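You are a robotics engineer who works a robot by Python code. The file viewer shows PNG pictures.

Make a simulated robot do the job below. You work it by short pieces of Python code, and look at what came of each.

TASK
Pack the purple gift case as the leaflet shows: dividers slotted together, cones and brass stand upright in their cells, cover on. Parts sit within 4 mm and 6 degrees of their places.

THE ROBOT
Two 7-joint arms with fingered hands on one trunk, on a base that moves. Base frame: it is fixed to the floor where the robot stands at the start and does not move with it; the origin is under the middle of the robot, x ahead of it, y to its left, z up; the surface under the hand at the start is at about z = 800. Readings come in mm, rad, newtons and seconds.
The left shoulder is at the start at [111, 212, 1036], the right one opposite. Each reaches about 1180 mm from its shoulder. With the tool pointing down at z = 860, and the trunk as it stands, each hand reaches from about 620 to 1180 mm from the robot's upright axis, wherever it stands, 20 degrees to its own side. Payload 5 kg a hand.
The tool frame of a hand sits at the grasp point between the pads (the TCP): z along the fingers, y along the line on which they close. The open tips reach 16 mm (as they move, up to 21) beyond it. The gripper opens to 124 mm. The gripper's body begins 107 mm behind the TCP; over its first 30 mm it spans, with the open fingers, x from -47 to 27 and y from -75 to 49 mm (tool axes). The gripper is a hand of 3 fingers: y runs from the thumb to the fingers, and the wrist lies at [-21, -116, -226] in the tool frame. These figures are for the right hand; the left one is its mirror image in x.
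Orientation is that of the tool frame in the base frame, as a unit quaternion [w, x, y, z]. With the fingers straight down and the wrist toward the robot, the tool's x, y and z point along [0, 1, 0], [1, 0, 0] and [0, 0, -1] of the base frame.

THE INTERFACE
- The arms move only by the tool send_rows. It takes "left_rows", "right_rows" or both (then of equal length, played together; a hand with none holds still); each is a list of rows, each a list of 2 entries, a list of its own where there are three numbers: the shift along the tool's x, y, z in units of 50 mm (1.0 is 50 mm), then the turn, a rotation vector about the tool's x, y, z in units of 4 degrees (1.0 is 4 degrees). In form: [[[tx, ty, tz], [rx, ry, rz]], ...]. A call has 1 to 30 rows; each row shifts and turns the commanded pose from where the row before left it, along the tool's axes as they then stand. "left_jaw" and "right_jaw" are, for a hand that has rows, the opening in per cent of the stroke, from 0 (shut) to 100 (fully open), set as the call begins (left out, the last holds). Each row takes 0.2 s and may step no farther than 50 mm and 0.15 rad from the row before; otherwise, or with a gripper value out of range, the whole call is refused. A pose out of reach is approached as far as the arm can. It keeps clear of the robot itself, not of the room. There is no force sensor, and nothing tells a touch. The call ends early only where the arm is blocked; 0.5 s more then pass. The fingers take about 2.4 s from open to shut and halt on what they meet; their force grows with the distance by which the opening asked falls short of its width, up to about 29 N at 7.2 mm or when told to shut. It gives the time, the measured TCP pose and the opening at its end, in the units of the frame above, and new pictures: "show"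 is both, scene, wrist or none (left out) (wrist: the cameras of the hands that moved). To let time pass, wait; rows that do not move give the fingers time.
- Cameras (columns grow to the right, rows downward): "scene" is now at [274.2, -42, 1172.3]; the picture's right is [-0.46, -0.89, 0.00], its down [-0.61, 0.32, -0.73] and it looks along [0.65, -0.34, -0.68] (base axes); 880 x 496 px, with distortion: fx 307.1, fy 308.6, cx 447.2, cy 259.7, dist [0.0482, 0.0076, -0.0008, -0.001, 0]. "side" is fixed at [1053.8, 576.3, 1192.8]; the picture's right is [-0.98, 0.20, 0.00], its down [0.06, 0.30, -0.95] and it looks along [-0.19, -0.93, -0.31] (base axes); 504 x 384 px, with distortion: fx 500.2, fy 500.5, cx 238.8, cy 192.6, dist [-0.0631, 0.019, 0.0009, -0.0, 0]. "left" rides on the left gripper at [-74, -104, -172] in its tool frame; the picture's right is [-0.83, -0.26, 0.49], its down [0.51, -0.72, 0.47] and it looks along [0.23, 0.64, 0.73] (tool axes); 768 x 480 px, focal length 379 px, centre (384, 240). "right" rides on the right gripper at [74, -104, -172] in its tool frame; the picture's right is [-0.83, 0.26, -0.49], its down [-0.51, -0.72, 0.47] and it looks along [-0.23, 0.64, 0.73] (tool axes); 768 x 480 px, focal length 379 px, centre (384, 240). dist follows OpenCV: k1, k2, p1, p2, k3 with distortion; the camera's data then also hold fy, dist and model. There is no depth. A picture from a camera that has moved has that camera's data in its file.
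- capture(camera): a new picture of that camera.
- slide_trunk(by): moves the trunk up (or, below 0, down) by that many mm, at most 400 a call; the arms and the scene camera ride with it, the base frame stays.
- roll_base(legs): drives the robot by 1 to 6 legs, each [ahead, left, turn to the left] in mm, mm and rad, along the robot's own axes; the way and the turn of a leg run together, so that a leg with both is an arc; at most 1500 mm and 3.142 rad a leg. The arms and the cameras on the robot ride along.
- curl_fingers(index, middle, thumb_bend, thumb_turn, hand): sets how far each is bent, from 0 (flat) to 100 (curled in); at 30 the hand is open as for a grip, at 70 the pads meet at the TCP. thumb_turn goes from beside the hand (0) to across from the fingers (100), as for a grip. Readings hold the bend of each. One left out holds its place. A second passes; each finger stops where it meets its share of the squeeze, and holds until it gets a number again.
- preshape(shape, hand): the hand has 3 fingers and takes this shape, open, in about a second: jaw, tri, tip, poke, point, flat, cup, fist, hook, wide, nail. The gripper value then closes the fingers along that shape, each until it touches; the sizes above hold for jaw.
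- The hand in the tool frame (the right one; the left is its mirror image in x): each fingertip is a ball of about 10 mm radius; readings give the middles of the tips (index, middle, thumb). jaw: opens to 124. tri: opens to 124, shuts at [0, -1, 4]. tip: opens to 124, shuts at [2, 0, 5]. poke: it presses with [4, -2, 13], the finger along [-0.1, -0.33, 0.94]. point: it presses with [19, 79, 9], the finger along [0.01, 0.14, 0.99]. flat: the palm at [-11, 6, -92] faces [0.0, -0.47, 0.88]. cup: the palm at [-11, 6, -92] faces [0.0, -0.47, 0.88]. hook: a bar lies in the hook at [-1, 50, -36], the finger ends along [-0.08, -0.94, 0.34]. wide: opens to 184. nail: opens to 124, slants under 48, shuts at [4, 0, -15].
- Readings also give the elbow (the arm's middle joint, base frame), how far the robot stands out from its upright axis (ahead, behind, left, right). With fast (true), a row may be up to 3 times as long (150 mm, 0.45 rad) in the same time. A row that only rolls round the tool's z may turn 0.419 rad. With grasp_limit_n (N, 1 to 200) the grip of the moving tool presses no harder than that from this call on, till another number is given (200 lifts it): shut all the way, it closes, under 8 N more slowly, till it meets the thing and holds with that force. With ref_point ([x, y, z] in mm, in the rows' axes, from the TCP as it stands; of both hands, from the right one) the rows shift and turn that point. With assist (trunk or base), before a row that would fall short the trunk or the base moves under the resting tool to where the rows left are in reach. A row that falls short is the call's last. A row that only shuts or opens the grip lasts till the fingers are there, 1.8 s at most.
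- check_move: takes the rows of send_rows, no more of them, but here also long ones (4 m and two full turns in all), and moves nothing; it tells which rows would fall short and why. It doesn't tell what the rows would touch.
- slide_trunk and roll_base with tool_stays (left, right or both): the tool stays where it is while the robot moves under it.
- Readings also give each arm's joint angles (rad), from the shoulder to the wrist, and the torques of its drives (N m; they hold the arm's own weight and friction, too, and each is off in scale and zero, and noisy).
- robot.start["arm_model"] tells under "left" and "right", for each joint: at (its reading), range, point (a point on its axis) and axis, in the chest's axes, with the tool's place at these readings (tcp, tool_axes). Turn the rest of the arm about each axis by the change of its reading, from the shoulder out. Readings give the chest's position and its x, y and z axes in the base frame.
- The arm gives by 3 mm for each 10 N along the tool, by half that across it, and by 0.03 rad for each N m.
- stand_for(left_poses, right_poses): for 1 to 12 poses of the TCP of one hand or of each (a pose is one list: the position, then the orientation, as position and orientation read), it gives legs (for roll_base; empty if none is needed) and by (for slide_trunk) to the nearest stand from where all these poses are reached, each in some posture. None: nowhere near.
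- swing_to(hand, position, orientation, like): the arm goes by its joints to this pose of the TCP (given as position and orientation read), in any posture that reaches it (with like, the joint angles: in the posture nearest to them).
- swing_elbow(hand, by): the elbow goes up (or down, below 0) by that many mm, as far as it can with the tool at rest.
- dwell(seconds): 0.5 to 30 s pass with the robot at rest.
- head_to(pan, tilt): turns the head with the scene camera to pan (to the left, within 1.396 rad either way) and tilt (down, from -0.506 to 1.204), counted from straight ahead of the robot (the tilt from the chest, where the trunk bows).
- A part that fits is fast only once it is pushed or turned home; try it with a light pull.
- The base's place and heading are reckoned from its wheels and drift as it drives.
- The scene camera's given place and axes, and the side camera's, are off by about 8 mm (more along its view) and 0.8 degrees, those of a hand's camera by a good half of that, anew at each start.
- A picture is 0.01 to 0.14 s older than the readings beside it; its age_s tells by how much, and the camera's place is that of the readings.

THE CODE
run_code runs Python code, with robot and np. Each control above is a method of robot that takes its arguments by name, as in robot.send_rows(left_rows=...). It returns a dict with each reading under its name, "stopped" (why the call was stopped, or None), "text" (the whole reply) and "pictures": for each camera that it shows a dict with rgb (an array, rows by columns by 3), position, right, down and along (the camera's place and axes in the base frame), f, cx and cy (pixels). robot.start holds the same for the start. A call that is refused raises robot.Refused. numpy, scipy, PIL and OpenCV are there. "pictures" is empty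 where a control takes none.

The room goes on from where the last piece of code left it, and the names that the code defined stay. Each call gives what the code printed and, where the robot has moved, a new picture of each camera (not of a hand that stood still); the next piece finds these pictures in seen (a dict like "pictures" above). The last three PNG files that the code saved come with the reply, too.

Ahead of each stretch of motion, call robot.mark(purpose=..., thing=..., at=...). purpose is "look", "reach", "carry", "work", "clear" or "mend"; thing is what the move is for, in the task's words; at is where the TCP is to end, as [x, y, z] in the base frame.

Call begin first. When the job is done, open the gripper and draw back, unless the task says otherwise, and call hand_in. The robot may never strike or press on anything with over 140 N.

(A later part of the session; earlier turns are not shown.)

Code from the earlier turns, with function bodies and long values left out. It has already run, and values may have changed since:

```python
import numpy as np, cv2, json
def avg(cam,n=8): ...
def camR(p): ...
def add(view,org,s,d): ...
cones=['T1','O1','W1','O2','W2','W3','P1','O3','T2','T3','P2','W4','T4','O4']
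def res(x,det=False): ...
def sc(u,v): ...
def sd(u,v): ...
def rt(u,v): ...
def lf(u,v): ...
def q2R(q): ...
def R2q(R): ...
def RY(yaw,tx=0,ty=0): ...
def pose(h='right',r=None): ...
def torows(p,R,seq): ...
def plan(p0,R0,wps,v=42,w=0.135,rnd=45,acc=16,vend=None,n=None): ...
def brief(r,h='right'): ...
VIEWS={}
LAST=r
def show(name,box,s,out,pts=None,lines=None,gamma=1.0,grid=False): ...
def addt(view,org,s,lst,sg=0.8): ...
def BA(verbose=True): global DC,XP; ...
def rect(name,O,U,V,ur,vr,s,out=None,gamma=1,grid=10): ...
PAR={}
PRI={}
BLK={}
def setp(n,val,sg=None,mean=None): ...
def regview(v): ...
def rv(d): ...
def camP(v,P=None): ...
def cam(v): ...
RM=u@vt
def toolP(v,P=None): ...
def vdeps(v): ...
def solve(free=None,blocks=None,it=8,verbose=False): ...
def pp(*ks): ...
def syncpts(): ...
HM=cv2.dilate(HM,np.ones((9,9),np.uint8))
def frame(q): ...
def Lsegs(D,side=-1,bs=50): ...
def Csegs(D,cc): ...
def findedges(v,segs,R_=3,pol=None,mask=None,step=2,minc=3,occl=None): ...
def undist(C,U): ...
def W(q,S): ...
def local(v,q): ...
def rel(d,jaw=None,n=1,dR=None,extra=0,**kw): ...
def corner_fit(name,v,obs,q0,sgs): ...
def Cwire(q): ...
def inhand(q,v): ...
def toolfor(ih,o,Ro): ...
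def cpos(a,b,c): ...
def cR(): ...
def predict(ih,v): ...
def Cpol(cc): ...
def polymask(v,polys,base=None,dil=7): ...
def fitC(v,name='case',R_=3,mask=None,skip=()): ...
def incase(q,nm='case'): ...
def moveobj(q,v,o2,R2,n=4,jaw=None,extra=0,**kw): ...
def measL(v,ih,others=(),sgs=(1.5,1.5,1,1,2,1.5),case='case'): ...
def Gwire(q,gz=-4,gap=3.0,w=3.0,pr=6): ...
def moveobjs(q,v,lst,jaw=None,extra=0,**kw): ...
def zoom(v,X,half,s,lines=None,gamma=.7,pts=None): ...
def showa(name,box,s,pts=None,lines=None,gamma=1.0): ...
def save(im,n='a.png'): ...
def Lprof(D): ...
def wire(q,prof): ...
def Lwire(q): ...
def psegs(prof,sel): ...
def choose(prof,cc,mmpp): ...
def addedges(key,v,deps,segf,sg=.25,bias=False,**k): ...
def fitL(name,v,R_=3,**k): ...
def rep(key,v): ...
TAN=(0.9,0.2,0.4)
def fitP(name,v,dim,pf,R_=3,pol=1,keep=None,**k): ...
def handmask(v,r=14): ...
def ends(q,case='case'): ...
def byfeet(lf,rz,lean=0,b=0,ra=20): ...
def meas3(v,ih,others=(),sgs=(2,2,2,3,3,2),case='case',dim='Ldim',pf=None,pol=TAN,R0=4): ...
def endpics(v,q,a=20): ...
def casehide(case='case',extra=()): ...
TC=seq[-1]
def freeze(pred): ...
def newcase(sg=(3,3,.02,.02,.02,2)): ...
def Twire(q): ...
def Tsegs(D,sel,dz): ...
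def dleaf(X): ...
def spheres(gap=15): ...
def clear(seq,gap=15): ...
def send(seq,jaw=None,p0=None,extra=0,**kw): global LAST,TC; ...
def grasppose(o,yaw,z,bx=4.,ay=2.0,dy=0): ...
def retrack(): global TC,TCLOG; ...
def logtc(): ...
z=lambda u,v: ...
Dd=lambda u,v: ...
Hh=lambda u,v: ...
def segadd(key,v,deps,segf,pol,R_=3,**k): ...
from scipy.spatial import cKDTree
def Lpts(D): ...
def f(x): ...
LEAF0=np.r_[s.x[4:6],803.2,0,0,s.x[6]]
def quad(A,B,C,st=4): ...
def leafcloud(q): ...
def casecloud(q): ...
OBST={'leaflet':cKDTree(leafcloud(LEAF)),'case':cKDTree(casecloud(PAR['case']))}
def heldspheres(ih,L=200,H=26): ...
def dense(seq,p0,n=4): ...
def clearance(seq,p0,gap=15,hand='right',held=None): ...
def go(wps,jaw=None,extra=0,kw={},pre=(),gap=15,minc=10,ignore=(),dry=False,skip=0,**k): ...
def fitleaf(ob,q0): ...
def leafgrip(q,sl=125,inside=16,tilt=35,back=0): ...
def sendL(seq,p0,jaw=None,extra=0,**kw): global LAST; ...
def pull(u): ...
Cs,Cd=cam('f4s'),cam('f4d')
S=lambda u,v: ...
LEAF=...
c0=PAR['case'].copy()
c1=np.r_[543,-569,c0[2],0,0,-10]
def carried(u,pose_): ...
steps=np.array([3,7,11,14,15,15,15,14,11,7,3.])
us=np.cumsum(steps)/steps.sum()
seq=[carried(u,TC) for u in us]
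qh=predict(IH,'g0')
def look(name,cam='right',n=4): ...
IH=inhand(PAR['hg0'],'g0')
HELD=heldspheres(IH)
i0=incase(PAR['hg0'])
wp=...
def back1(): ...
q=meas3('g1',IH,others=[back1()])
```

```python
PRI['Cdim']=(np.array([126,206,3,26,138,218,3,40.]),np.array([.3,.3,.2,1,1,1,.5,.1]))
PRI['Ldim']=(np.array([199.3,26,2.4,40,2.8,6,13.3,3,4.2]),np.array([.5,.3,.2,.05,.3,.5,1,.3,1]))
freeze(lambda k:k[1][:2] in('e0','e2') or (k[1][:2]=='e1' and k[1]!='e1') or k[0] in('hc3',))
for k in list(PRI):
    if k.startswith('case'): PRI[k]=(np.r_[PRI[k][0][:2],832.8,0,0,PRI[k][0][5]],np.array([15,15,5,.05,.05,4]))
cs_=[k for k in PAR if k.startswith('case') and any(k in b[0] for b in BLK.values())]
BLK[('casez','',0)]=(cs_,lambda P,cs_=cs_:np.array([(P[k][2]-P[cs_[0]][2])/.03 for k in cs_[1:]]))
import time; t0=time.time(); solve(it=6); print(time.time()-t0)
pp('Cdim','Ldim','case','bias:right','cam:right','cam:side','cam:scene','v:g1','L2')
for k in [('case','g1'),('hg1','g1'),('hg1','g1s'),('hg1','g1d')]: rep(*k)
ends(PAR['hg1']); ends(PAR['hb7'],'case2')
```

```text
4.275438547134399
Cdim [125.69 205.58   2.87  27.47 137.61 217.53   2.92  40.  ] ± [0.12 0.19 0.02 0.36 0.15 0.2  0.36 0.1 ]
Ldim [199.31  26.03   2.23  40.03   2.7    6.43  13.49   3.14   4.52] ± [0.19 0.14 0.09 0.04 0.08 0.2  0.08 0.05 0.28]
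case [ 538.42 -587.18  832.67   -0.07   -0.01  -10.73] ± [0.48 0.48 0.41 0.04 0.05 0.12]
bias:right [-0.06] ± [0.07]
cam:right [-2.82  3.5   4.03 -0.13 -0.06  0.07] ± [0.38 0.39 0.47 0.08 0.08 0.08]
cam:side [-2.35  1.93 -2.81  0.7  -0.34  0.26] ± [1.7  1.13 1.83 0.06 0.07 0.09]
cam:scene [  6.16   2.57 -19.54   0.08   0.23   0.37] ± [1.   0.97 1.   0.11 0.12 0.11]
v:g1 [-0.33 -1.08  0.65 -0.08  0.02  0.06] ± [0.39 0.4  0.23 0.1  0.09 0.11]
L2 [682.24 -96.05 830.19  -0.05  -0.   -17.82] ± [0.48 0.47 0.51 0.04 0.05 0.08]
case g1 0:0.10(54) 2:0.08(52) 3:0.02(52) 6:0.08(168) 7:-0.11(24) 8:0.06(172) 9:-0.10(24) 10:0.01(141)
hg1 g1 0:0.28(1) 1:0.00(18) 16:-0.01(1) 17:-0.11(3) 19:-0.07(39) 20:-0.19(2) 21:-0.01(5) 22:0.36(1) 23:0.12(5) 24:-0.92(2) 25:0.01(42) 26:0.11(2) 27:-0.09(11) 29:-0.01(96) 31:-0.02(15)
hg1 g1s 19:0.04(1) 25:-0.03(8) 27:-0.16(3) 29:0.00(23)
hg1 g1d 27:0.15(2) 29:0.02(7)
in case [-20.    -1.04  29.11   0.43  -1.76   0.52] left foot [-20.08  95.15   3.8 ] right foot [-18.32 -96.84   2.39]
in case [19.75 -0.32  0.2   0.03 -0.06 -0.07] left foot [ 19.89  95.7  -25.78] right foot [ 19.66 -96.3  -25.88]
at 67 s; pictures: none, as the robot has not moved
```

```python
IH=inhand(PAR['hg1'],'g1')
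def feet(l,r_,lean=0,b=0): return toolfor(IH,*byfeet(l,r_[1],lean,b,r_[0]))
r=send([feet((-20,3),(-19.3,2),-.8,-.4),feet((-20,1),(-20,.5),0,0),feet((-20,-1.5),(-20,-1.7),0,0)],p0=toolP('g1'))
q=meas3('g2',IH,others=[back1()],R0=3); ends(q); endpics('g2',q,-20)
```

```text
t 67.6 stop None p [ 519.9 -578.   856. ] rpy [-0.59 -4.83 -7.28] gap 0.0 tips [[8.6, 8.9, 4.5], [-16.3, 7.5, 4.2], [0.0, -9.0, 2.6]] elbow [3.2, -639.2, 856.2]
   reading-cmd [-1.2  -0.18  0.42] [ 0.09 -0.07 -0.12]
case g2 0:0.04(55) 2:0.07(53) 3:0.00(52) 6:0.08(174) 7:-0.08(24) 8:0.08(177) 9:-0.09(23) 10:0.01(147)
hg2 g2 0:0.39(1) 1:-0.01(18) 16:0.01(1) 17:0.06(4) 19:-0.06(38) 20:-0.03(2) 21:0.14(5) 22:0.28(1) 23:0.26(5) 24:-0.81(2) 25:0.00(42) 26:-0.01(2) 27:-0.05(7) 29:-0.04(90) 30:0.23(1) 31:-0.04(13)
hg2 g2s 25:-0.04(8) 27:-0.01(4) 29:0.09(23)
hg2 g2d 27:0.14(3) 29:-0.06(7)
v:g2 [-0.87 -0.4   0.12 -0.01 -0.11 -0.06] ± [0.04 0.07 0.07 0.07 0.05 0.04]
v:g2d [-1.45 -0.23 -1.2   0.   -0.   -0.  ] ± [0.42 0.85 0.33 0.   0.   0.  ]
inhand [-5.05 -0.16 -1.18] sd [0.08 0.08 0.11 0.08 0.17 0.05]
in case [-20.65  -0.06  24.69  -0.     0.24  -0.27] left foot [-20.3   95.94  -1.34] right foot [-21.21 -96.06  -1.34]
at 68 s; pictures: scene, right, side, a.png
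```

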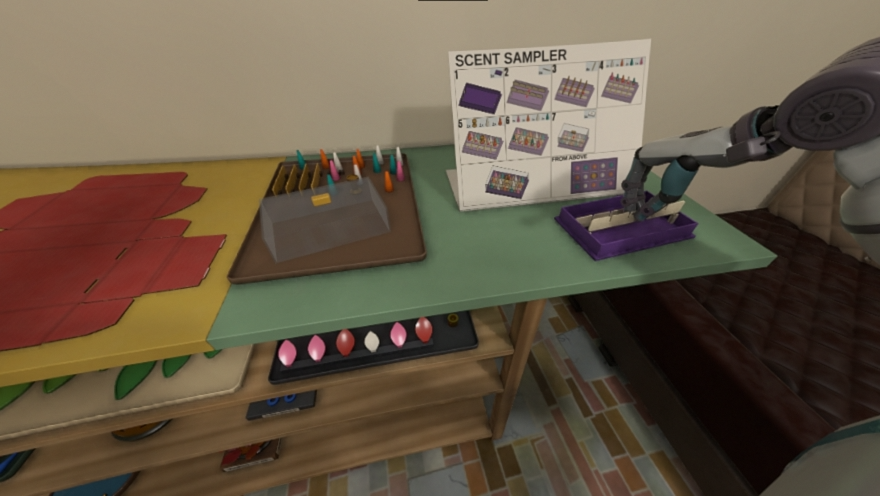

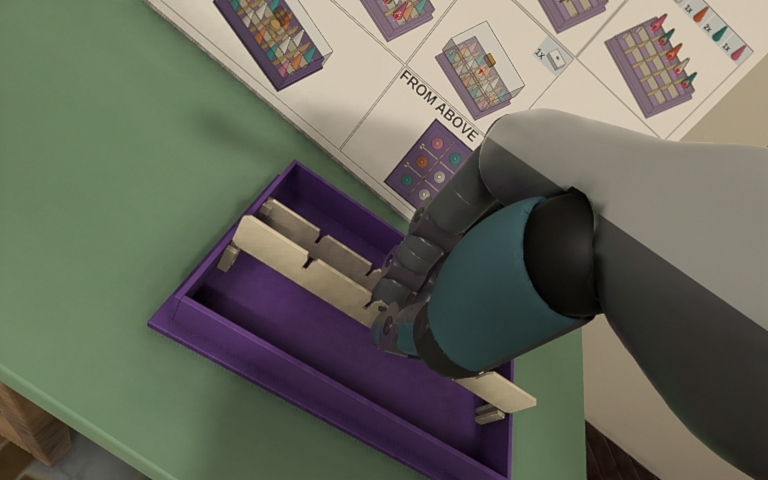

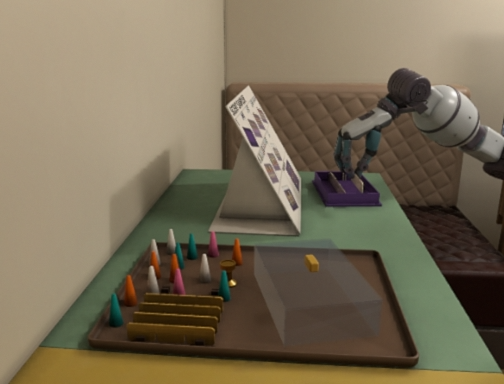

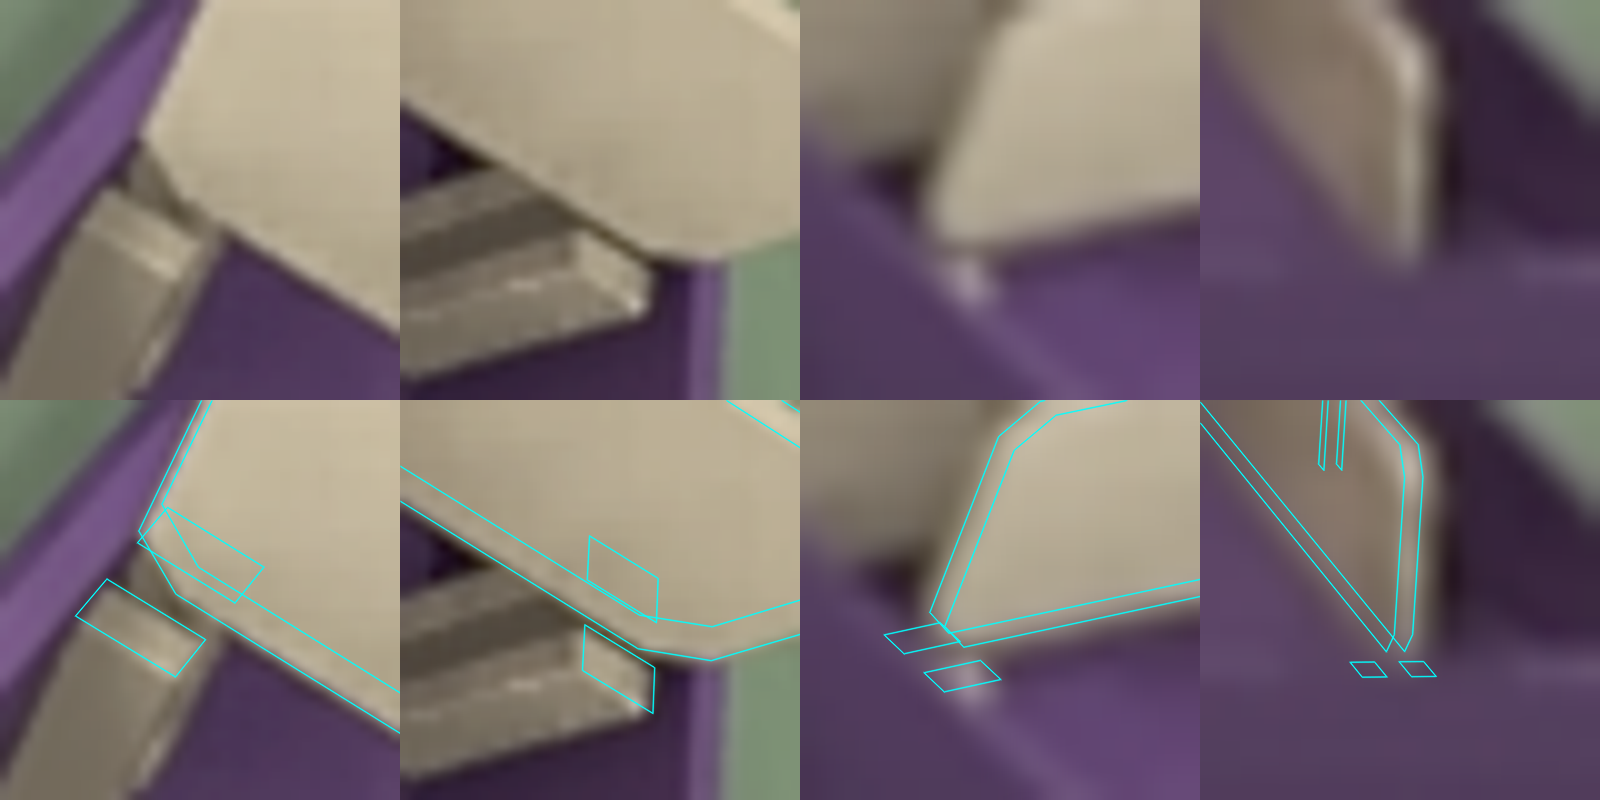

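```python
IH=inhand(PAR['hg2'],'g2')
robot.mark(purpose='work',thing='long divider',at=list(cpos(-20,5,-1)))
r=send([feet((-20.3,-3),(-20.9,-3)),feet((-20.2,-5),(-20.5,-5)),feet((-19.8,-5.6),(-20,-5.6)),feet((-19.3,-6.2),(-19.3,-6.2)),feet((-19.9,-7.2),(-19.9,-7.2))],p0=toolP('g2'))
q=meas3('g3',IH,others=[back1()],R0=4); ends(q); endpics('g3',q,-20)
```

```text
t 68.8 stop None p [ 522.1 -577.1  847.4] rpy [-0.76 -4.84 -6.95] gap 0.0 tips [[8.6, 8.9, 4.5], [-16.3, 7.5, 4.2], [0.0, -9.0, 2.6]] elbow [2.3, -641.3, 849.5]
   reading-cmd [ 0.27  0.79 -2.32] [-0.05  0.18 -0.08]
case g3 0:0.06(55) 2:0.07(53) 3:-0.00(53) 6:0.12(176) 7:-0.09(27) 8:0.09(180) 9:-0.13(23) 10:-0.00(149)
hg3 g3 0:0.35(1) 1:-0.11(18) 16:-0.00(1) 17:0.10(4) 19:0.00(38) 20:0.12(2) 21:0.07(5) 22:0.18(1) 23:0.34(5) 24:-0.74(2) 25:0.00(42) 26:-0.05(2) 27:-0.05(2) 29:-0.03(92) 31:-0.07(8)
hg3 g3s 25:-0.04(8) 27:0.08(2) 29:0.03(20)
hg3 g3d 27:0.24(2) 29:0.03(5)
v:g3 [-1.63  0.22  0.17 -0.05 -0.09  0.01] ± [0.05 0.06 0.08 0.07 0.05 0.04]
v:g3d [-1.54  0.   -1.24  0.   -0.   -0.  ] ± [0.42 0.86 0.33 0.   0.   0.  ]
inhand [-6.48 -0.6  -3.8 ] sd [0.1  0.08 0.13 0.08 0.17 0.06]
in case [-20.04   0.28  18.73   0.11   0.23   0.16] left foot [-20.41  96.33  -7.11] right foot [-19.87 -95.67  -7.49]
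at 69 s; pictures: scene, right, side, a.png
```

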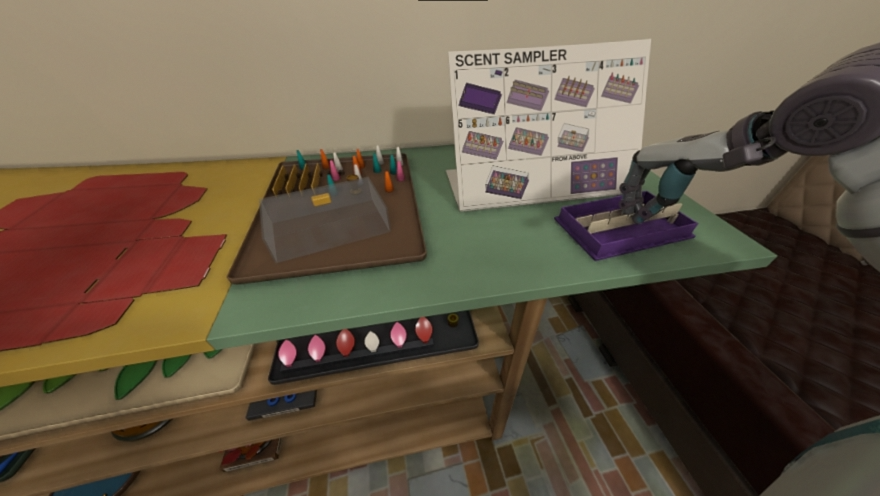

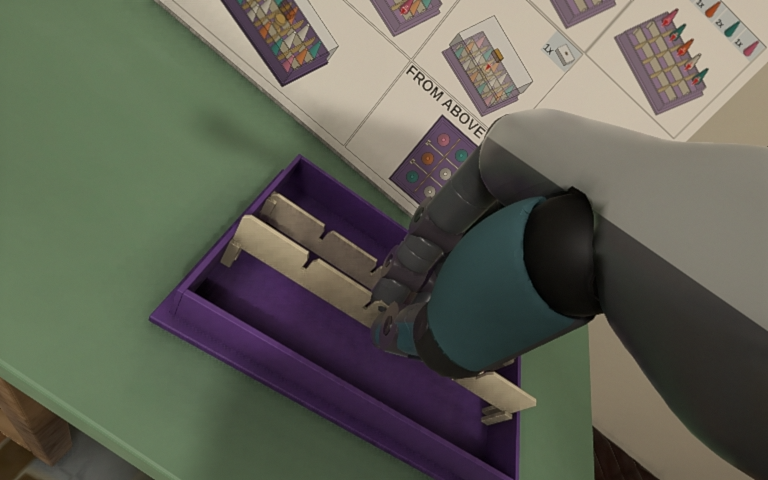

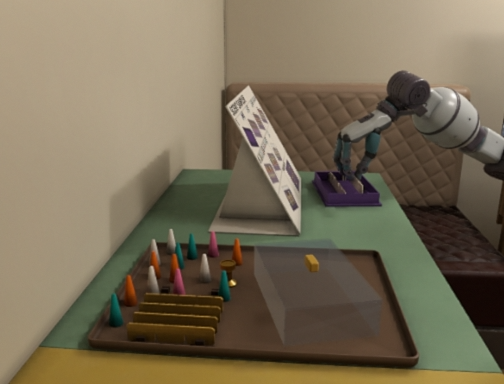

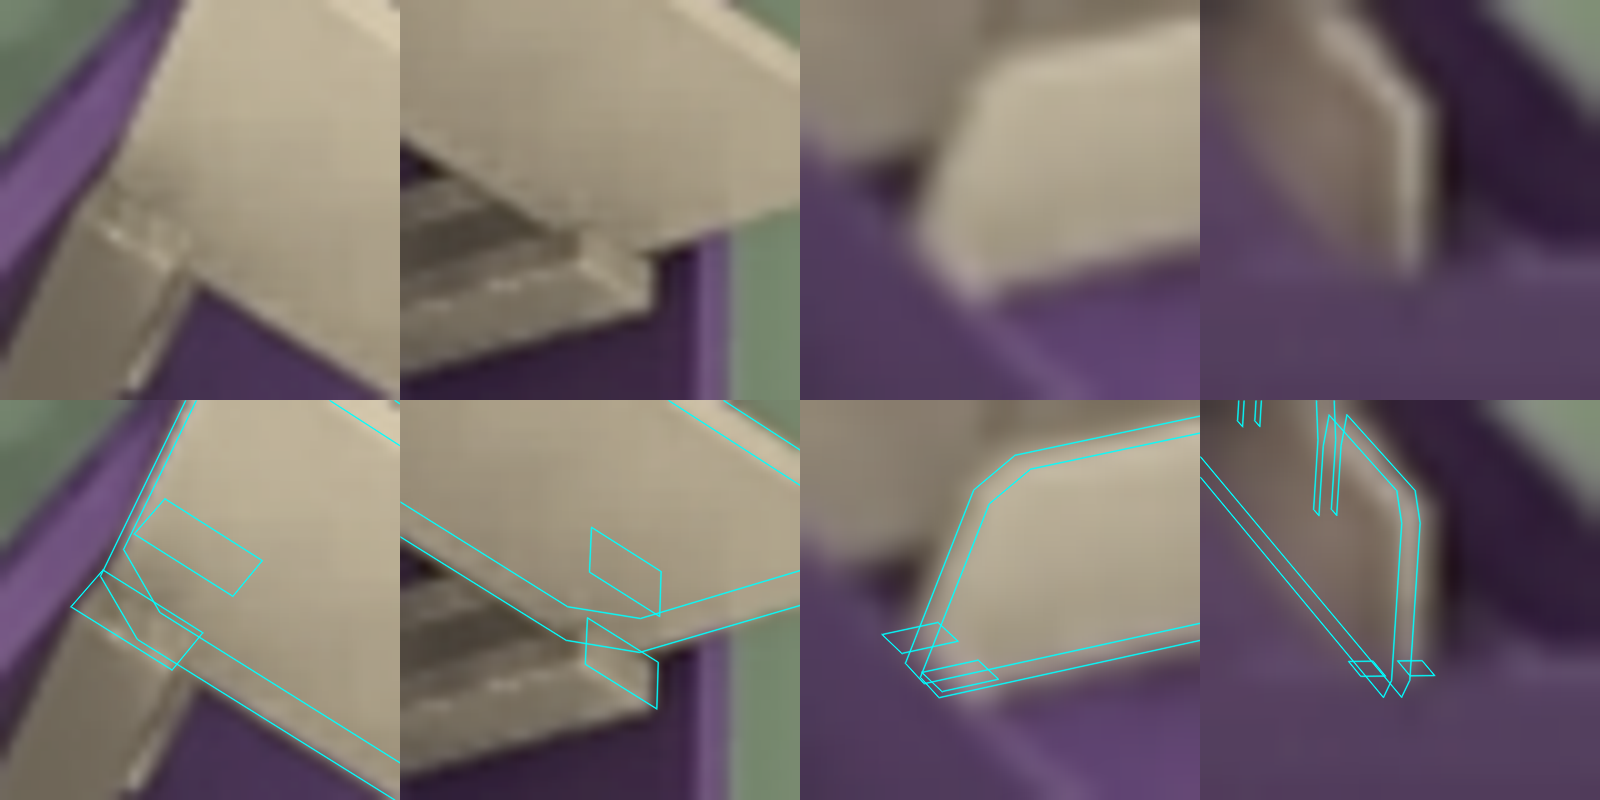

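```python
IH=inhand(PAR['hg3'],'g3')
r=send([feet((-20,z_),(-20,z_)) for z_ in (-10,-15,-20.5,-24.5,-27,-28)],p0=toolP('g3'))
newcase()
look('g4'); look('g4s','scene'); VIEWS['g4s']['with']='g4'
setp('hg4',np.r_[cpos(-20,0,0),0,0,PAR['case'][5]],[1,1,2,1,1,.5])
for R_ in (4,2):
    fitC('g4',R_=R_,mask=polymask('g4',[back1(),Lwire(PAR['hg4'])])); fitC('g4s',R_=2,skip=(2,3,9,1,8,6),mask=handmask('g4s')); fitL('hg4','g4',R_,pol=TAN,occl=casehide()); fitL('hg4','g4s',1.5,pol=TAN,occl=casehide(),mask=handmask('g4s'),minc=8); solve(free=['case','v:g4','v:g4s','hg4'])
pp('case'); ends(PAR['hg4']); print(r['right_joint torques'])
M=np.array([(VIEWS[v]['R0']@RM.T).T@(VIEWS[v]['p']['position']-np.array(VIEWS[v]['r']['right_position'])) for v in VIEWS if VIEWS[v]['cam']=='right' and 'R0' in VIEWS[v]])
print(M.mean(0),M.std(0),len(M))
```

```text
t 70.3 stop None p [ 521.8 -578.7  830.5] rpy [-1.07 -5.34 -6.77] gap 0.0 tips [[8.6, 8.9, 4.5], [-16.3, 7.5, 4.2], [0.0, -9.0, 2.6]] elbow [-7.0, -633.8, 840.3]
   reading-cmd [-0.13 -0.51  1.49] [-0.25 -0.08  0.24]
case [ 539.53 -587.56  832.67   -0.07   -0.    -10.76] ± [0.5  0.5  0.02 0.02 0.02 0.15]
in case [-19.75  -0.15   0.25  -0.18  -0.49   0.01] left foot [-19.55  95.76 -26.09] right foot [-19.5  -96.24 -25.48]
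[-0.05, 24.86, 11.47, 5.31, -0.47, 0.61, -0.24]
[  73.89 -104.77 -172.48] [0.91 0.93 0.84] 23
at 70 s; pictures: scene, right, side
```

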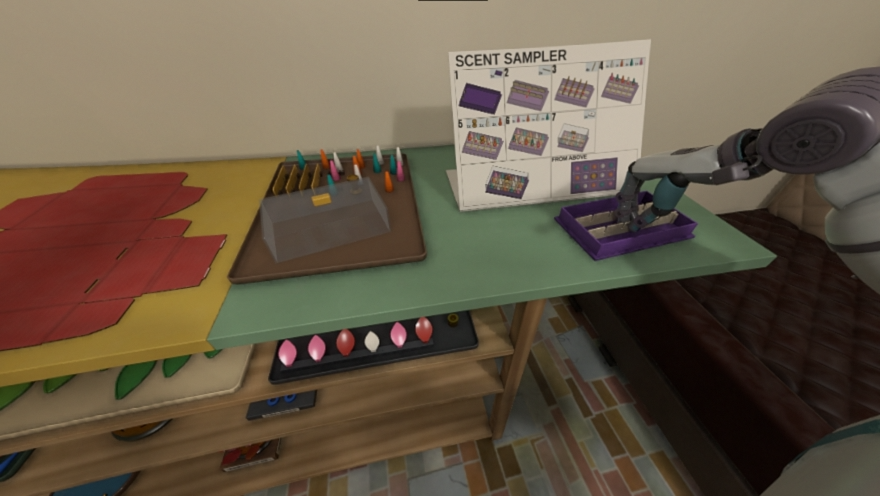

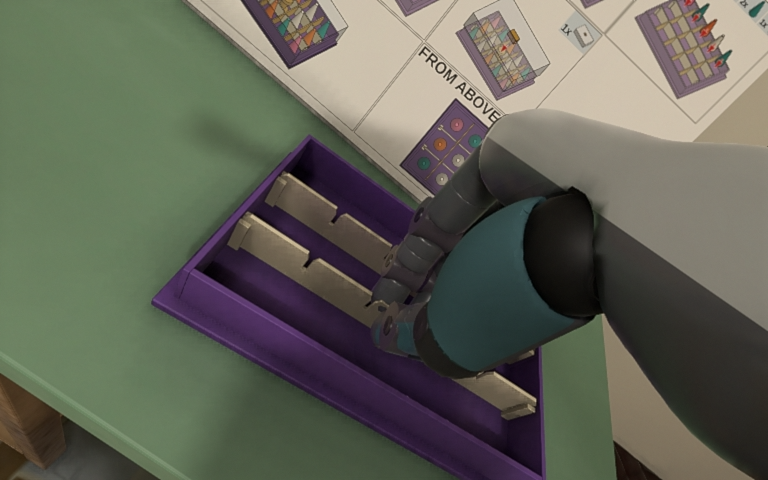

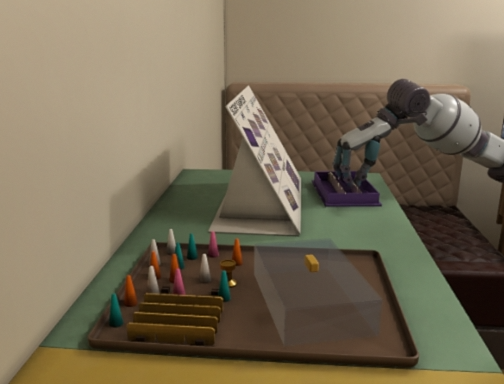

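```python
MOUNT=np.array([73.9,-104.4,-172.3])
def regview(v):
    V=VIEWS[v]; k=V['cam']; V['R0']=camR(V['p'])
    if 'v:'+v not in PAR:
        setp('v:'+v,np.zeros(6),{'side':[.01]*3+[.001]*3,'scene':[1.]*3+[.2]*3}.get(k,[.55]*3+[.15]*3))
        if k=='right': PRI['v:'+v][0][:3]=.4*(np.array(V['r']['right_position'])+V['R0']@RM.T@MOUNT-V['p']['position'])
def toolP(v,P=None):
    P=P or PAR; V=VIEWS[v]
    if V['cam']=='right':
        e=P['v:'+v]; dR=rv(e[3:]); t=np.array(V['r']['right_position']); R=dR@V['R0']@RM.T
        return t+dR@(V['p']['position']-t)+e[:3]-R@MOUNT,R
    w=V.get('with')
    return toolP(w,P) if w else pose('right',V['r'])
for v,V in VIEWS.items():
    if V['cam']=='right' and 'v:'+v in PAR: PRI['v:'+v]=(np.r_[.4*(np.array(V['r']['right_position'])+V['R0']@RM.T@MOUNT-V['p']['position']),0,0,0],np.array([.55]*3+[.15]*3))
COL={'T':(-1,.8,.7),'O':(1,.1,-.3),'W':(.6,.7,.75),'P':(1,.1,.6)}
setp('Kdim',[804.4,48,11,3],[1,2,1,1])   # floor z, height, base radius, top radius
def Ksegs(x,D,c,z0=None):
    z0=D[0] if z0 is None else z0; _,h,r0,r1=D; d=c[:2]-x[:2]; dn=np.linalg.norm(d); ph=np.arctan2(d[1],d[0]); rho=r0+(r1-r0)*(c[2]-z0)/h
    a=np.arccos(np.clip(rho/dn,-.97,.97)); S=[]
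    def P_(f,r,z): return (x[0]+r*np.cos(f),x[1]+r*np.sin(f),z)
    for sg in (1,-1):
        f=ph+sg*a; S.append((P_(f,r0+(r1-r0)*.08,z0+.08*h),P_(f,r0+(r1-r0)*.93,z0+.93*h),(np.cos(f),np.sin(f),.17)))
    for f in (-.9,-.3,.3,.9):
        f+=ph; t=np.array([-np.sin(f),np.cos(f),0])*2.3; m=np.array(P_(f,r0-.08,z0)); S.append((m-t,m+t,(np.cos(f),np.sin(f),0)))
    f=ph+np.pi; t=np.array([-np.sin(f),np.cos(f),0])*1.3; m=np.array(P_(f,r1-.15,z0+h)); S.append((m-t,m+t,(np.cos(f),np.sin(f),.3)))
    return np.array(S,float)
def Khull(x,z0=None,grow=0):
    z,h,r0,r1=PAR['Kdim']; z=z if z0 is None else z0; f=np.linspace(0,2*np.pi,17)
    return [np.c_[x[0]+(r+grow)*np.cos(f),x[1]+(r+grow)*np.sin(f),0*f+zz] for r,zz in ((r0,z),(r1,z+h))]
def Bhull(x,z0=804.4):
    f=np.linspace(0,2*np.pi,17); return [np.c_[x[0]+13*np.cos(f),x[1]+13*np.sin(f),0*f+zz] for zz in (z0,z0+39)]
sh=np.array([8.3,-1.3])
for n in cones+['B']: setp('k'+n,PAR['x:'+n][:2]+sh,[8,8])
ONTRAY=list(cones)+['B']
def fitK(n,v,R_=3,extra=()):
    C=cam(v); m=polymask(v,[(Bhull if k=='B' else Khull)(PAR['k'+k]) for k in ONTRAY if k!=n]+list(extra),dil=3)
    addedges('k'+n,v,['k'+n,'Kdim'],lambda P:Ksegs(P['k'+n],P['Kdim'],C['c']),R_=R_,pol=[COL[n[0]]]*7,mask=m,minc=6,step=1.5)
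look('g4d','side',8)
VIEWS['f3']['mask']=HM[:,::-1].copy(); VIEWS['f0']['mask']=HM[:,::-1].copy()
kw_=[w for n in cones for w in Khull(PAR['k'+n])]+Bhull(PAR['kB'])
save(np.vstack([showa('f0',(170,0,450,170),5,lines=kw_),showa('g4d',(90,215,370,355),5,lines=kw_)]),'a.png')
```

```text
at 70 s; pictures: a.png
```

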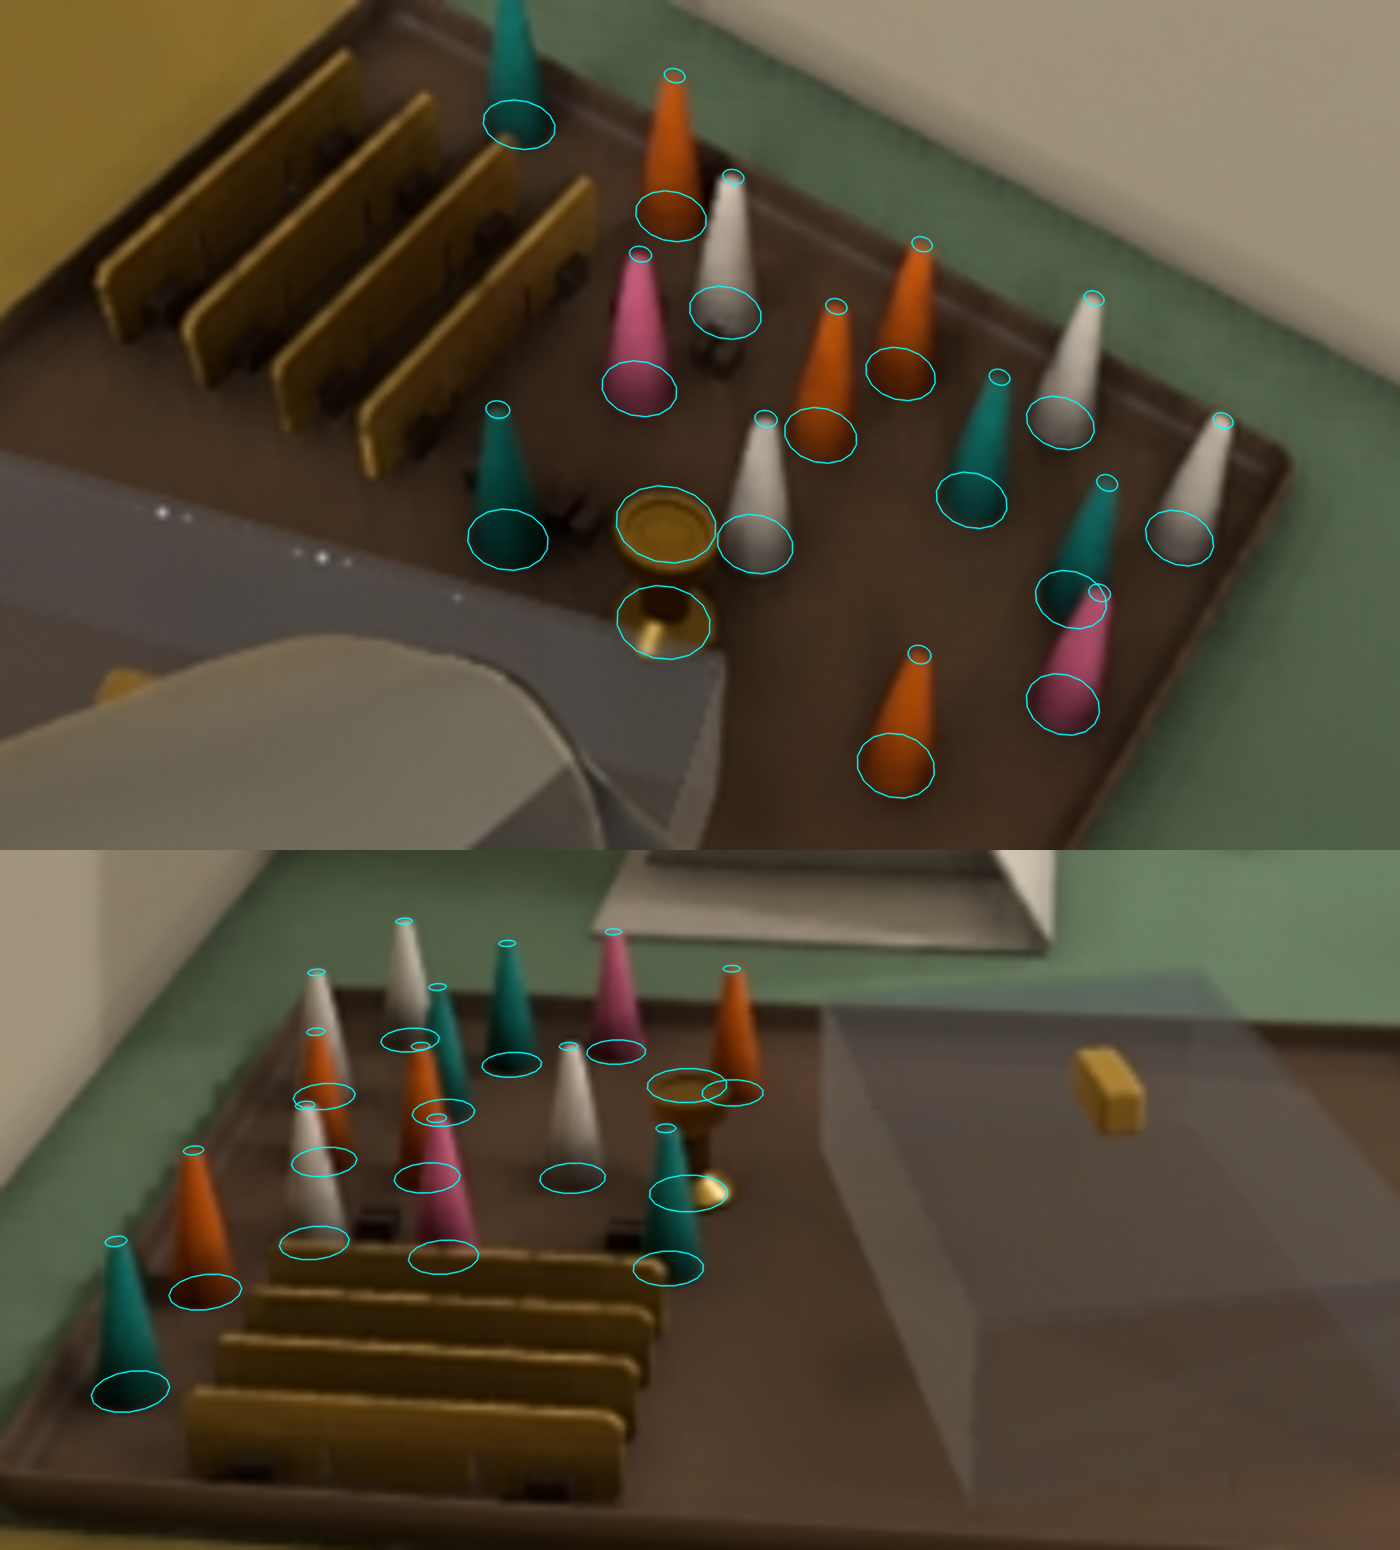

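```python
setp('Sdim',[119.3,26,2.3,40,2.8,2.9,13.3,3,3],[1,.3,.2,.05,.3,1,1,.5,.5])
def Sprof(D):
    L,H,t,pi,sw,cw,sd,ch,cd=D; pts=[(-L/2,-ch),(-L/2+ch,0),(L/2-ch,0),(L/2,-ch),(L/2,-H+ch),(L/2-ch,-H)]
    for k in (.5,-.5): pts+=[(k*pi+cw/2,-H),(k*pi+sw/2,-H+cd),(k*pi+sw/2,-H+sd),(k*pi-sw/2,-H+sd),(k*pi-sw/2,-H+cd),(k*pi-cw/2,-H)]
    pts+=[(-L/2+ch,-H),(-L/2,-H+ch)]
    return np.array(pts),t
def Swire(q): return wire(q,Sprof(PAR['Sdim']))
GOLD=(1,.75,.1)
for v in ['c1','c2','c3','f0','f3']: regview(v)
KV=['f0','f3','g4d','g4s','c1','c2','c3']
u=np.array([np.cos(np.radians(-17.4)),np.sin(np.radians(-17.4))]); w_=np.array([-u[1],u[0]])
for i in range(4): setp(f'S{i+1}',np.r_[np.array([1031.5,-3.5])-w_*26.7*i,830.4,0,0,72.6],[5,5,1,.2,3,1])
for R_ in (2.5,2):
    for n in cones:
        for v in KV: fitK(n,v,R_,extra=[Swire(PAR[f'S{i}']) for i in (1,2,3,4)] if v=='g4d' else ())
    solve(free=['k'+n for n in cones]+['Kdim']+['v:'+v for v in KV])
pp('Kdim',*['k'+n for n in cones])
Sw=[w for i in (1,2,3,4) for w in Swire(PAR[f'S{i}'])]
save(np.vstack([showa('f0',(170,0,350,110),7,lines=Sw,gamma=.7),showa('g4d',(100,270,280,360),7,lines=Sw,gamma=.7),showa('g4s',(240,140,420,200),7,lines=Sw,gamma=.7)]),'a.png')
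```

```text
Kdim [806.73  45.47   9.92   3.08] ± [0.09 0.1  0.02 0.03]
kT1 [1105.65  -64.24] ± [0.11 0.17]
kO1 [1085.74 -117.54] ± [0.1  0.15]
kW1 [1050.79 -142.12] ± [0.12 0.14]
kO2 [1045.01 -198.56] ± [0.17 0.13]
kW2 [1042.86 -250.62] ± [0.09 0.09]
kW3 [1009.04 -293.6 ] ± [0.08 0.08]
kP1 [1010.73 -124.72] ± [0.12 0.14]
kO3 [1010.51 -180.13] ± [0.19 0.13]
kT2 [1001.99 -228.79] ± [0.08 0.08]
kT3 [ 974.19 -263.83] ± [0.07 0.07]
kP2 [ 934.67 -266.96] ± [0.07 0.06]
kW4 [ 963.47 -169.94] ± [0.1  0.12]
kT4 [ 943.1  -103.56] ± [0.12 0.14]
kO4 [ 898.4 -223.3] ± [0.11 0.12]
at 70 s; pictures: a.png
```

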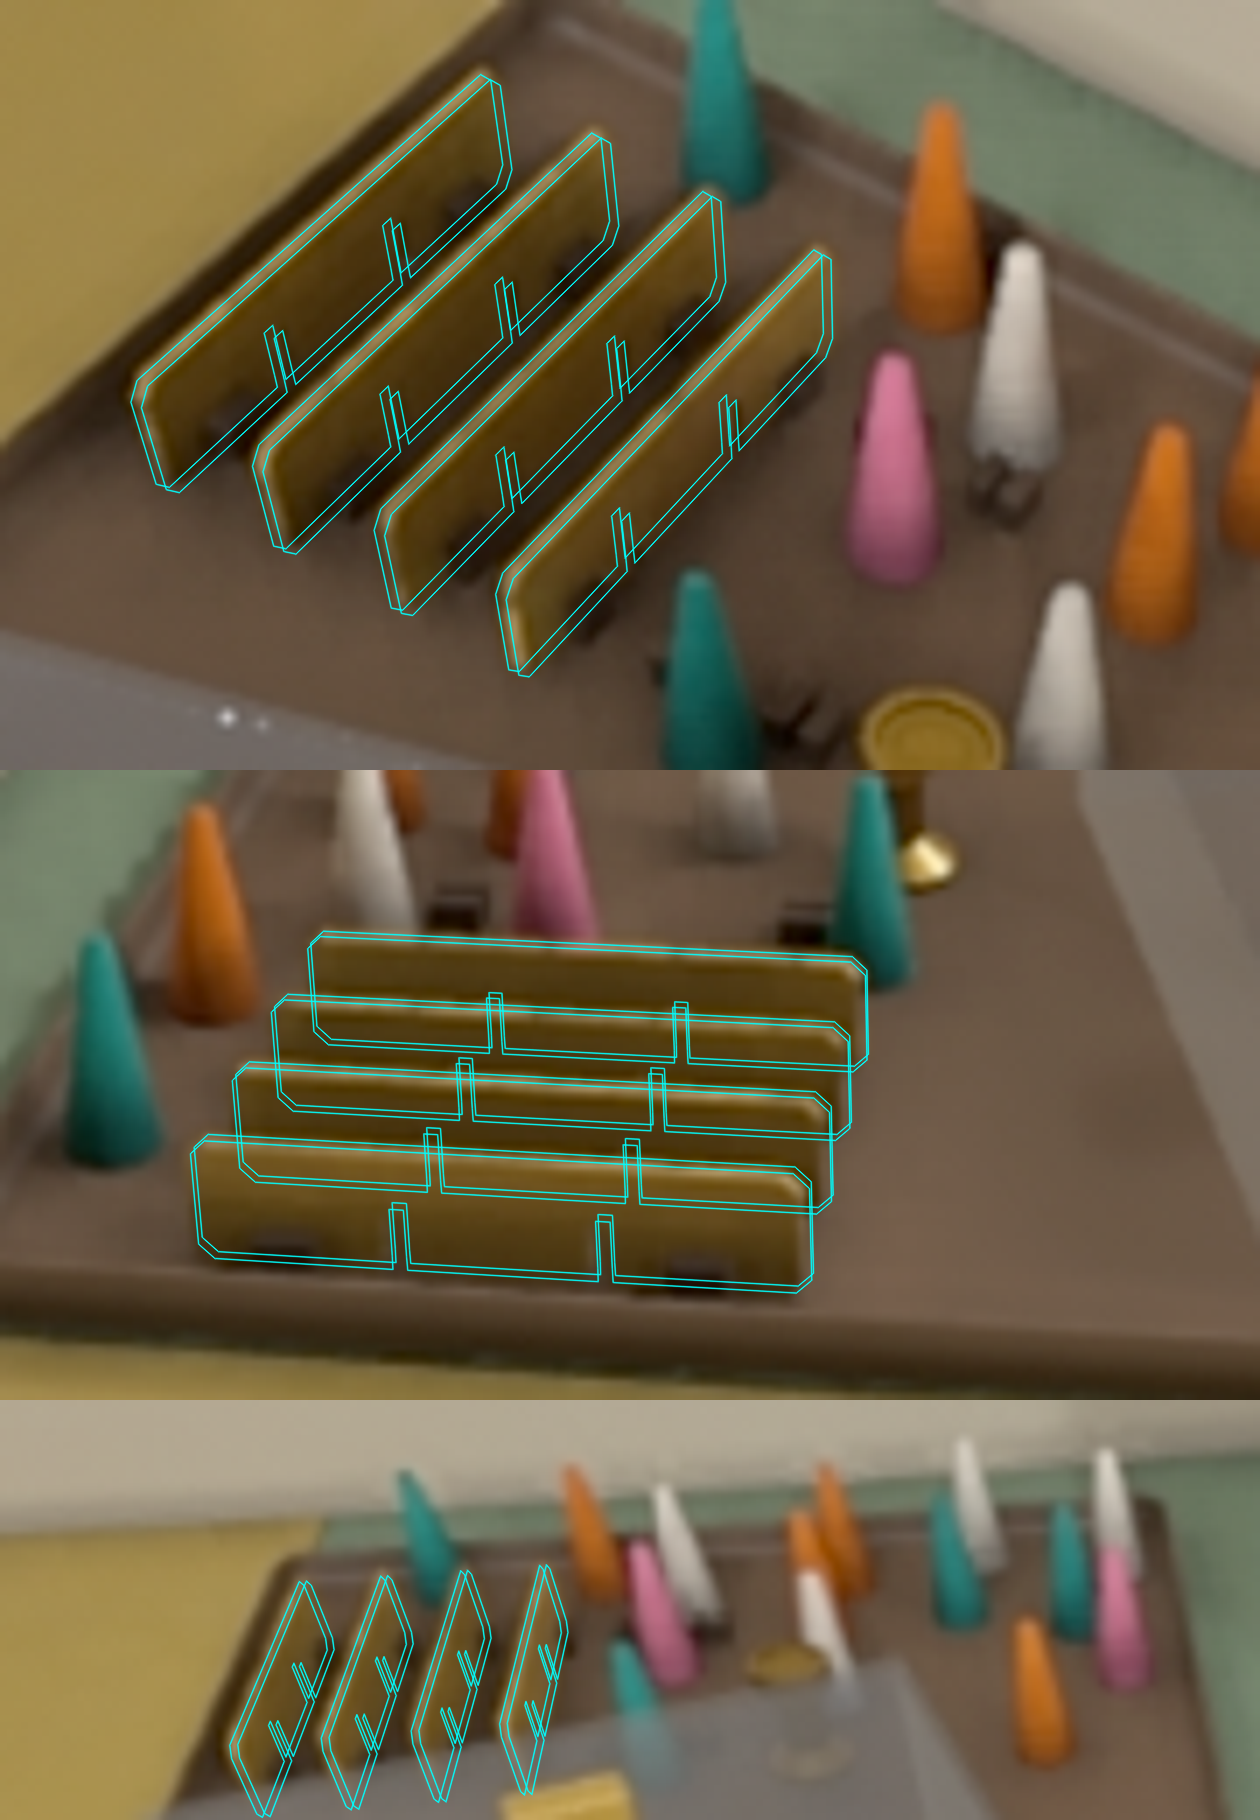

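```python
PRI['Kdim']=(np.array([804.4,48,10.3,3]),np.array([.1,1,1,1]))
def fitS(name,v,R_=3,pol=GOLD,**k): fitP(name,v,'Sdim',Sprof,R_,pol=pol,**k)
for R_ in (2,1.5):
    for i in (1,2,3,4):
        for v in ('f0','g4d','g4s'): fitS(f'S{i}',v,R_,keep=lambda j:j in (1,3,len(Sprof(PAR['Sdim'])[0])-1),mask=polymask(v,[Khull(PAR['k'+n]) for n in cones],dil=3))
    solve(free=['S1','S2','S3','S4'])
pp('S1','S2','S3','S4')
# cover, from the corners seen at the start plus the tray's shift
cv=np.array([PAR['x:'+k] for k in ('cvBL','cvBR','cvFR')]); shift=np.mean([PAR['k'+n]-PAR['x:'+n][:2] for n in cones],0); print(shift)
cv[:,:2]+=shift; cc_=(cv[0]+cv[2])/2; yw=np.degrees(np.arctan2(*(cv[0]-cv[1])[[1,0]]))-90
COVER=np.r_[cc_,0,0,yw]; print(COVER,np.linalg.norm(cv[0]-cv[1]),np.linalg.norm(cv[2]-cv[1]))
def covercloud(q,Wd=133,L=213,H=57):
    X=[quad((-Wd/2,-L/2,0),(Wd/2,-L/2,0),(-Wd/2,L/2,0))[0],quad((-7,-16,15),(7,-16,15),(-7,16,15))[0]]
    for sg in (1,-1): X+=[quad((sg*Wd/2,-L/2,0),(sg*Wd/2,L/2,0),(sg*Wd/2,-L/2,-H))[0],quad((-Wd/2,sg*L/2,0),(Wd/2,sg*L/2,0),(-Wd/2,sg*L/2,-H))[0]]
    o,R=frame(q); return o+np.vstack(X)@R.T
def conecloud(x,z0=804.4,brass=False):
    f=np.linspace(0,2*np.pi,24,endpoint=False); X=[]
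    for t in np.linspace(0,1,25):
        r=13.5 if brass else 10.3-7.3*t; X.append(np.c_[x[0]+r*np.cos(f),x[1]+r*np.sin(f),0*f+z0+t*(39 if brass else 48)])
    return np.vstack(X)
def Scloud(q):
    o,R=frame(q); return o+np.vstack([quad((a,-59.7,0),(a,59.7,0),(a,-59.7,-26),2)[0] for a in (-1.2,1.2)])@R.T
SLEFT=['S1','S2','S3','S4']
def rebuild(skip=()):
    OBST['cover']=cKDTree(covercloud(COVER)); OBST['case']=cKDTree(casecloud(PAR['case']))
    X=[conecloud(PAR['k'+n],brass=n=='B') for n in ONTRAY if n not in skip]
    if X: OBST['cones']=cKDTree(np.vstack(X))
    else: OBST.pop('cones',None)
    X=[Scloud(PAR[n]) for n in SLEFT if n not in skip]
    if X: OBST['rack']=cKDTree(np.vstack(X))
    else: OBST.pop('rack',None)
rebuild(); HELD=None
p,R=TC
robot.mark(purpose='clear',thing='long divider',at=list(p+[0,30,80]))
r=go([(p+[0,0,45],R),(p+[10,60,95],RY(5))],jaw=10,pre=[(p+[0,0,1.5],R),(p+[0,0,2],R)],acc=10,ignore=('case',)); logtc()
r=robot.preshape(shape='tip',hand='right'); LAST=r; brief(r); print(r['right_bend'])
```

```text
S1 [1033.27   -2.55  830.3    -0.09    3.69   72.51] ± [0.13 0.12 0.1  0.13 0.99 0.13]
S2 [1025.28  -28.33  830.33   -0.12    3.01   72.42] ± [0.19 0.13 0.11 0.14 1.09 0.13]
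S3 [1016.75  -53.93  830.22    0.01    4.66   72.57] ± [0.13 0.12 0.11 0.14 0.93 0.13]
S4 [1008.2   -79.8   830.58   -0.      2.95   72.68] ± [0.17 0.12 0.12 0.15 0.82 0.11]
[ 7.62 -1.01]
[816.92 -65.89 860.11   0.     0.    -2.8 ] 212.55069527919738 132.5771747871609
rows 9 {'leaflet': 93, 'case': 0, 'cover': 384, 'cones': 436, 'rack': 590, 'wall': 424}
t 72.4 stop None p [ 530.5 -517.2  924.4] rpy [-0.08  0.08  4.94] gap 12.1 tips [[9.0, 16.3, 3.9], [-15.9, 16.5, 5.2], [-0.1, -17.4, 4.2]] elbow [60.3, -672.3, 919.0]
   reading-cmd [-1.43  0.99  0.39] [-0.08  0.08 -0.06]
t 73.3 stop None p [ 530.4 -517.1  924.2] rpy [ 0.08 -0.08  4.78] gap 116.2 tips [[0.6, 70.2, 1.9], [-13.0, -6.2, -53.1], [0.7, -71.2, 1.6]] elbow [60.3, -672.3, 919.0]
[30.0, 91.0, 34.0, 98.0]
at 74 s; pictures: scene, right, side
```

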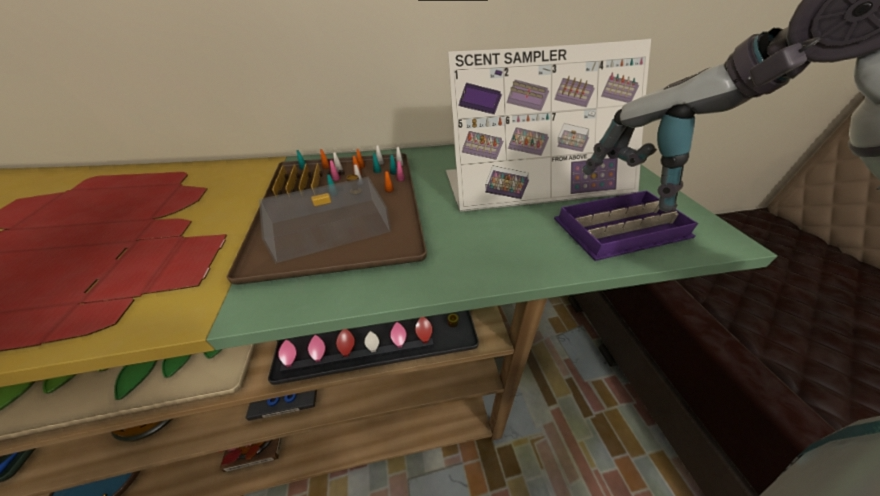

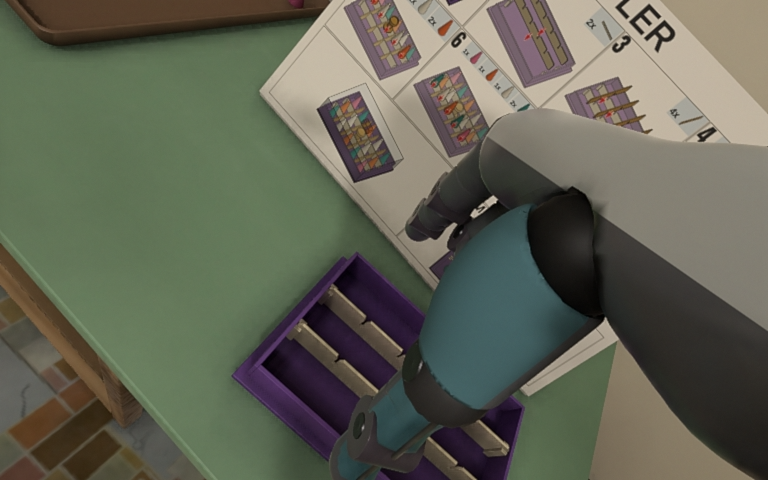

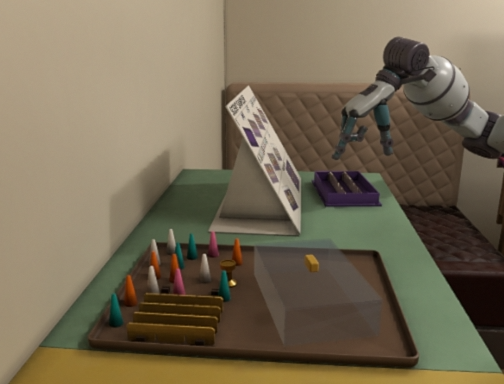

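```python
def spheres(gap=15):
    h=gap/2+10
    return np.array([(1,h,5,10),(1,-h,4,11),(2,h+8,-6,9.5),(4,h*.7+22,-33,11),(6,h*.3+28,-62,12),(8,30,-92,14),(-13,-6,-53,11),(-14,8,-42,11),(-15,32,-40,12),(-16,38,-65,12),(-16,40,-92,14),(0,-h-16,-14,11.5),(0,-h*.8-27,-35,13),(0,-h*.6-36,-56,17),(0,-h*.3-42,-85,19),(0,-47,-111,20),(-5,0,-120,32),(-10,-45,-145,35),(-15,-85,-175,40),(-21,-116,-226,62),(74,-104,-172,28),(35,-100,-172,20)],float)
pg,Rg=grasppose(PAR['S1'][:3],72.55,868,bx=-1.5,ay=0)
wp=[((610,-270,945),RY(30)),((880,-60,945),RY(66)),(pg+[0,0,50],Rg),(pg,Rg)]
print(clearance(plan(*TC,wp,rnd=90)[:6],TC,120)['leaflet'])
robot.mark(purpose='reach',thing='short divider',at=list(pg))
r=go(wp,jaw=7,rnd=90,vend=7,gap=8); logtc()
look('h1'); look('h1d','side'); look('h1s','scene')
for v in ('h1d','h1s'): VIEWS[v]['with']='h1'
p,R=toolP('h1'); tips=[p+R@np.array(t) for t in LAST['right_fingertips']]
Sw=[w for i in (1,2,3,4) for w in Swire(PAR[f'S{i}'])]
save(showa('h1',(180,180,580,480),3.5,lines=Sw,pts=tips,gamma=.7),'a.png')
save(showa('h1d',(110,180,290,350),6,pts=tips,gamma=.7),'b.png')
```

```text
[115 116 118 122 127 131]
rows 24 {'leaflet': 155, 'case': 79, 'cover': 56, 'cones': 77, 'rack': 25, 'wall': 85}
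t 80.5 stop None p [1035.1   -4.1  866.9] rpy [-0.05  0.34 72.51] gap 6.6 tips [[4.0, 14.4, 5.8], [-13.0, -3.8, -56.9], [0.0, -14.4, 3.8]] elbow [592.5, -201.5, 1024.9]
   reading-cmd [ 0.4 -1.1 -1.1] [-0.34  0.05 -0.04]
at 80 s; pictures: scene, right, side, a.png, b.png
```

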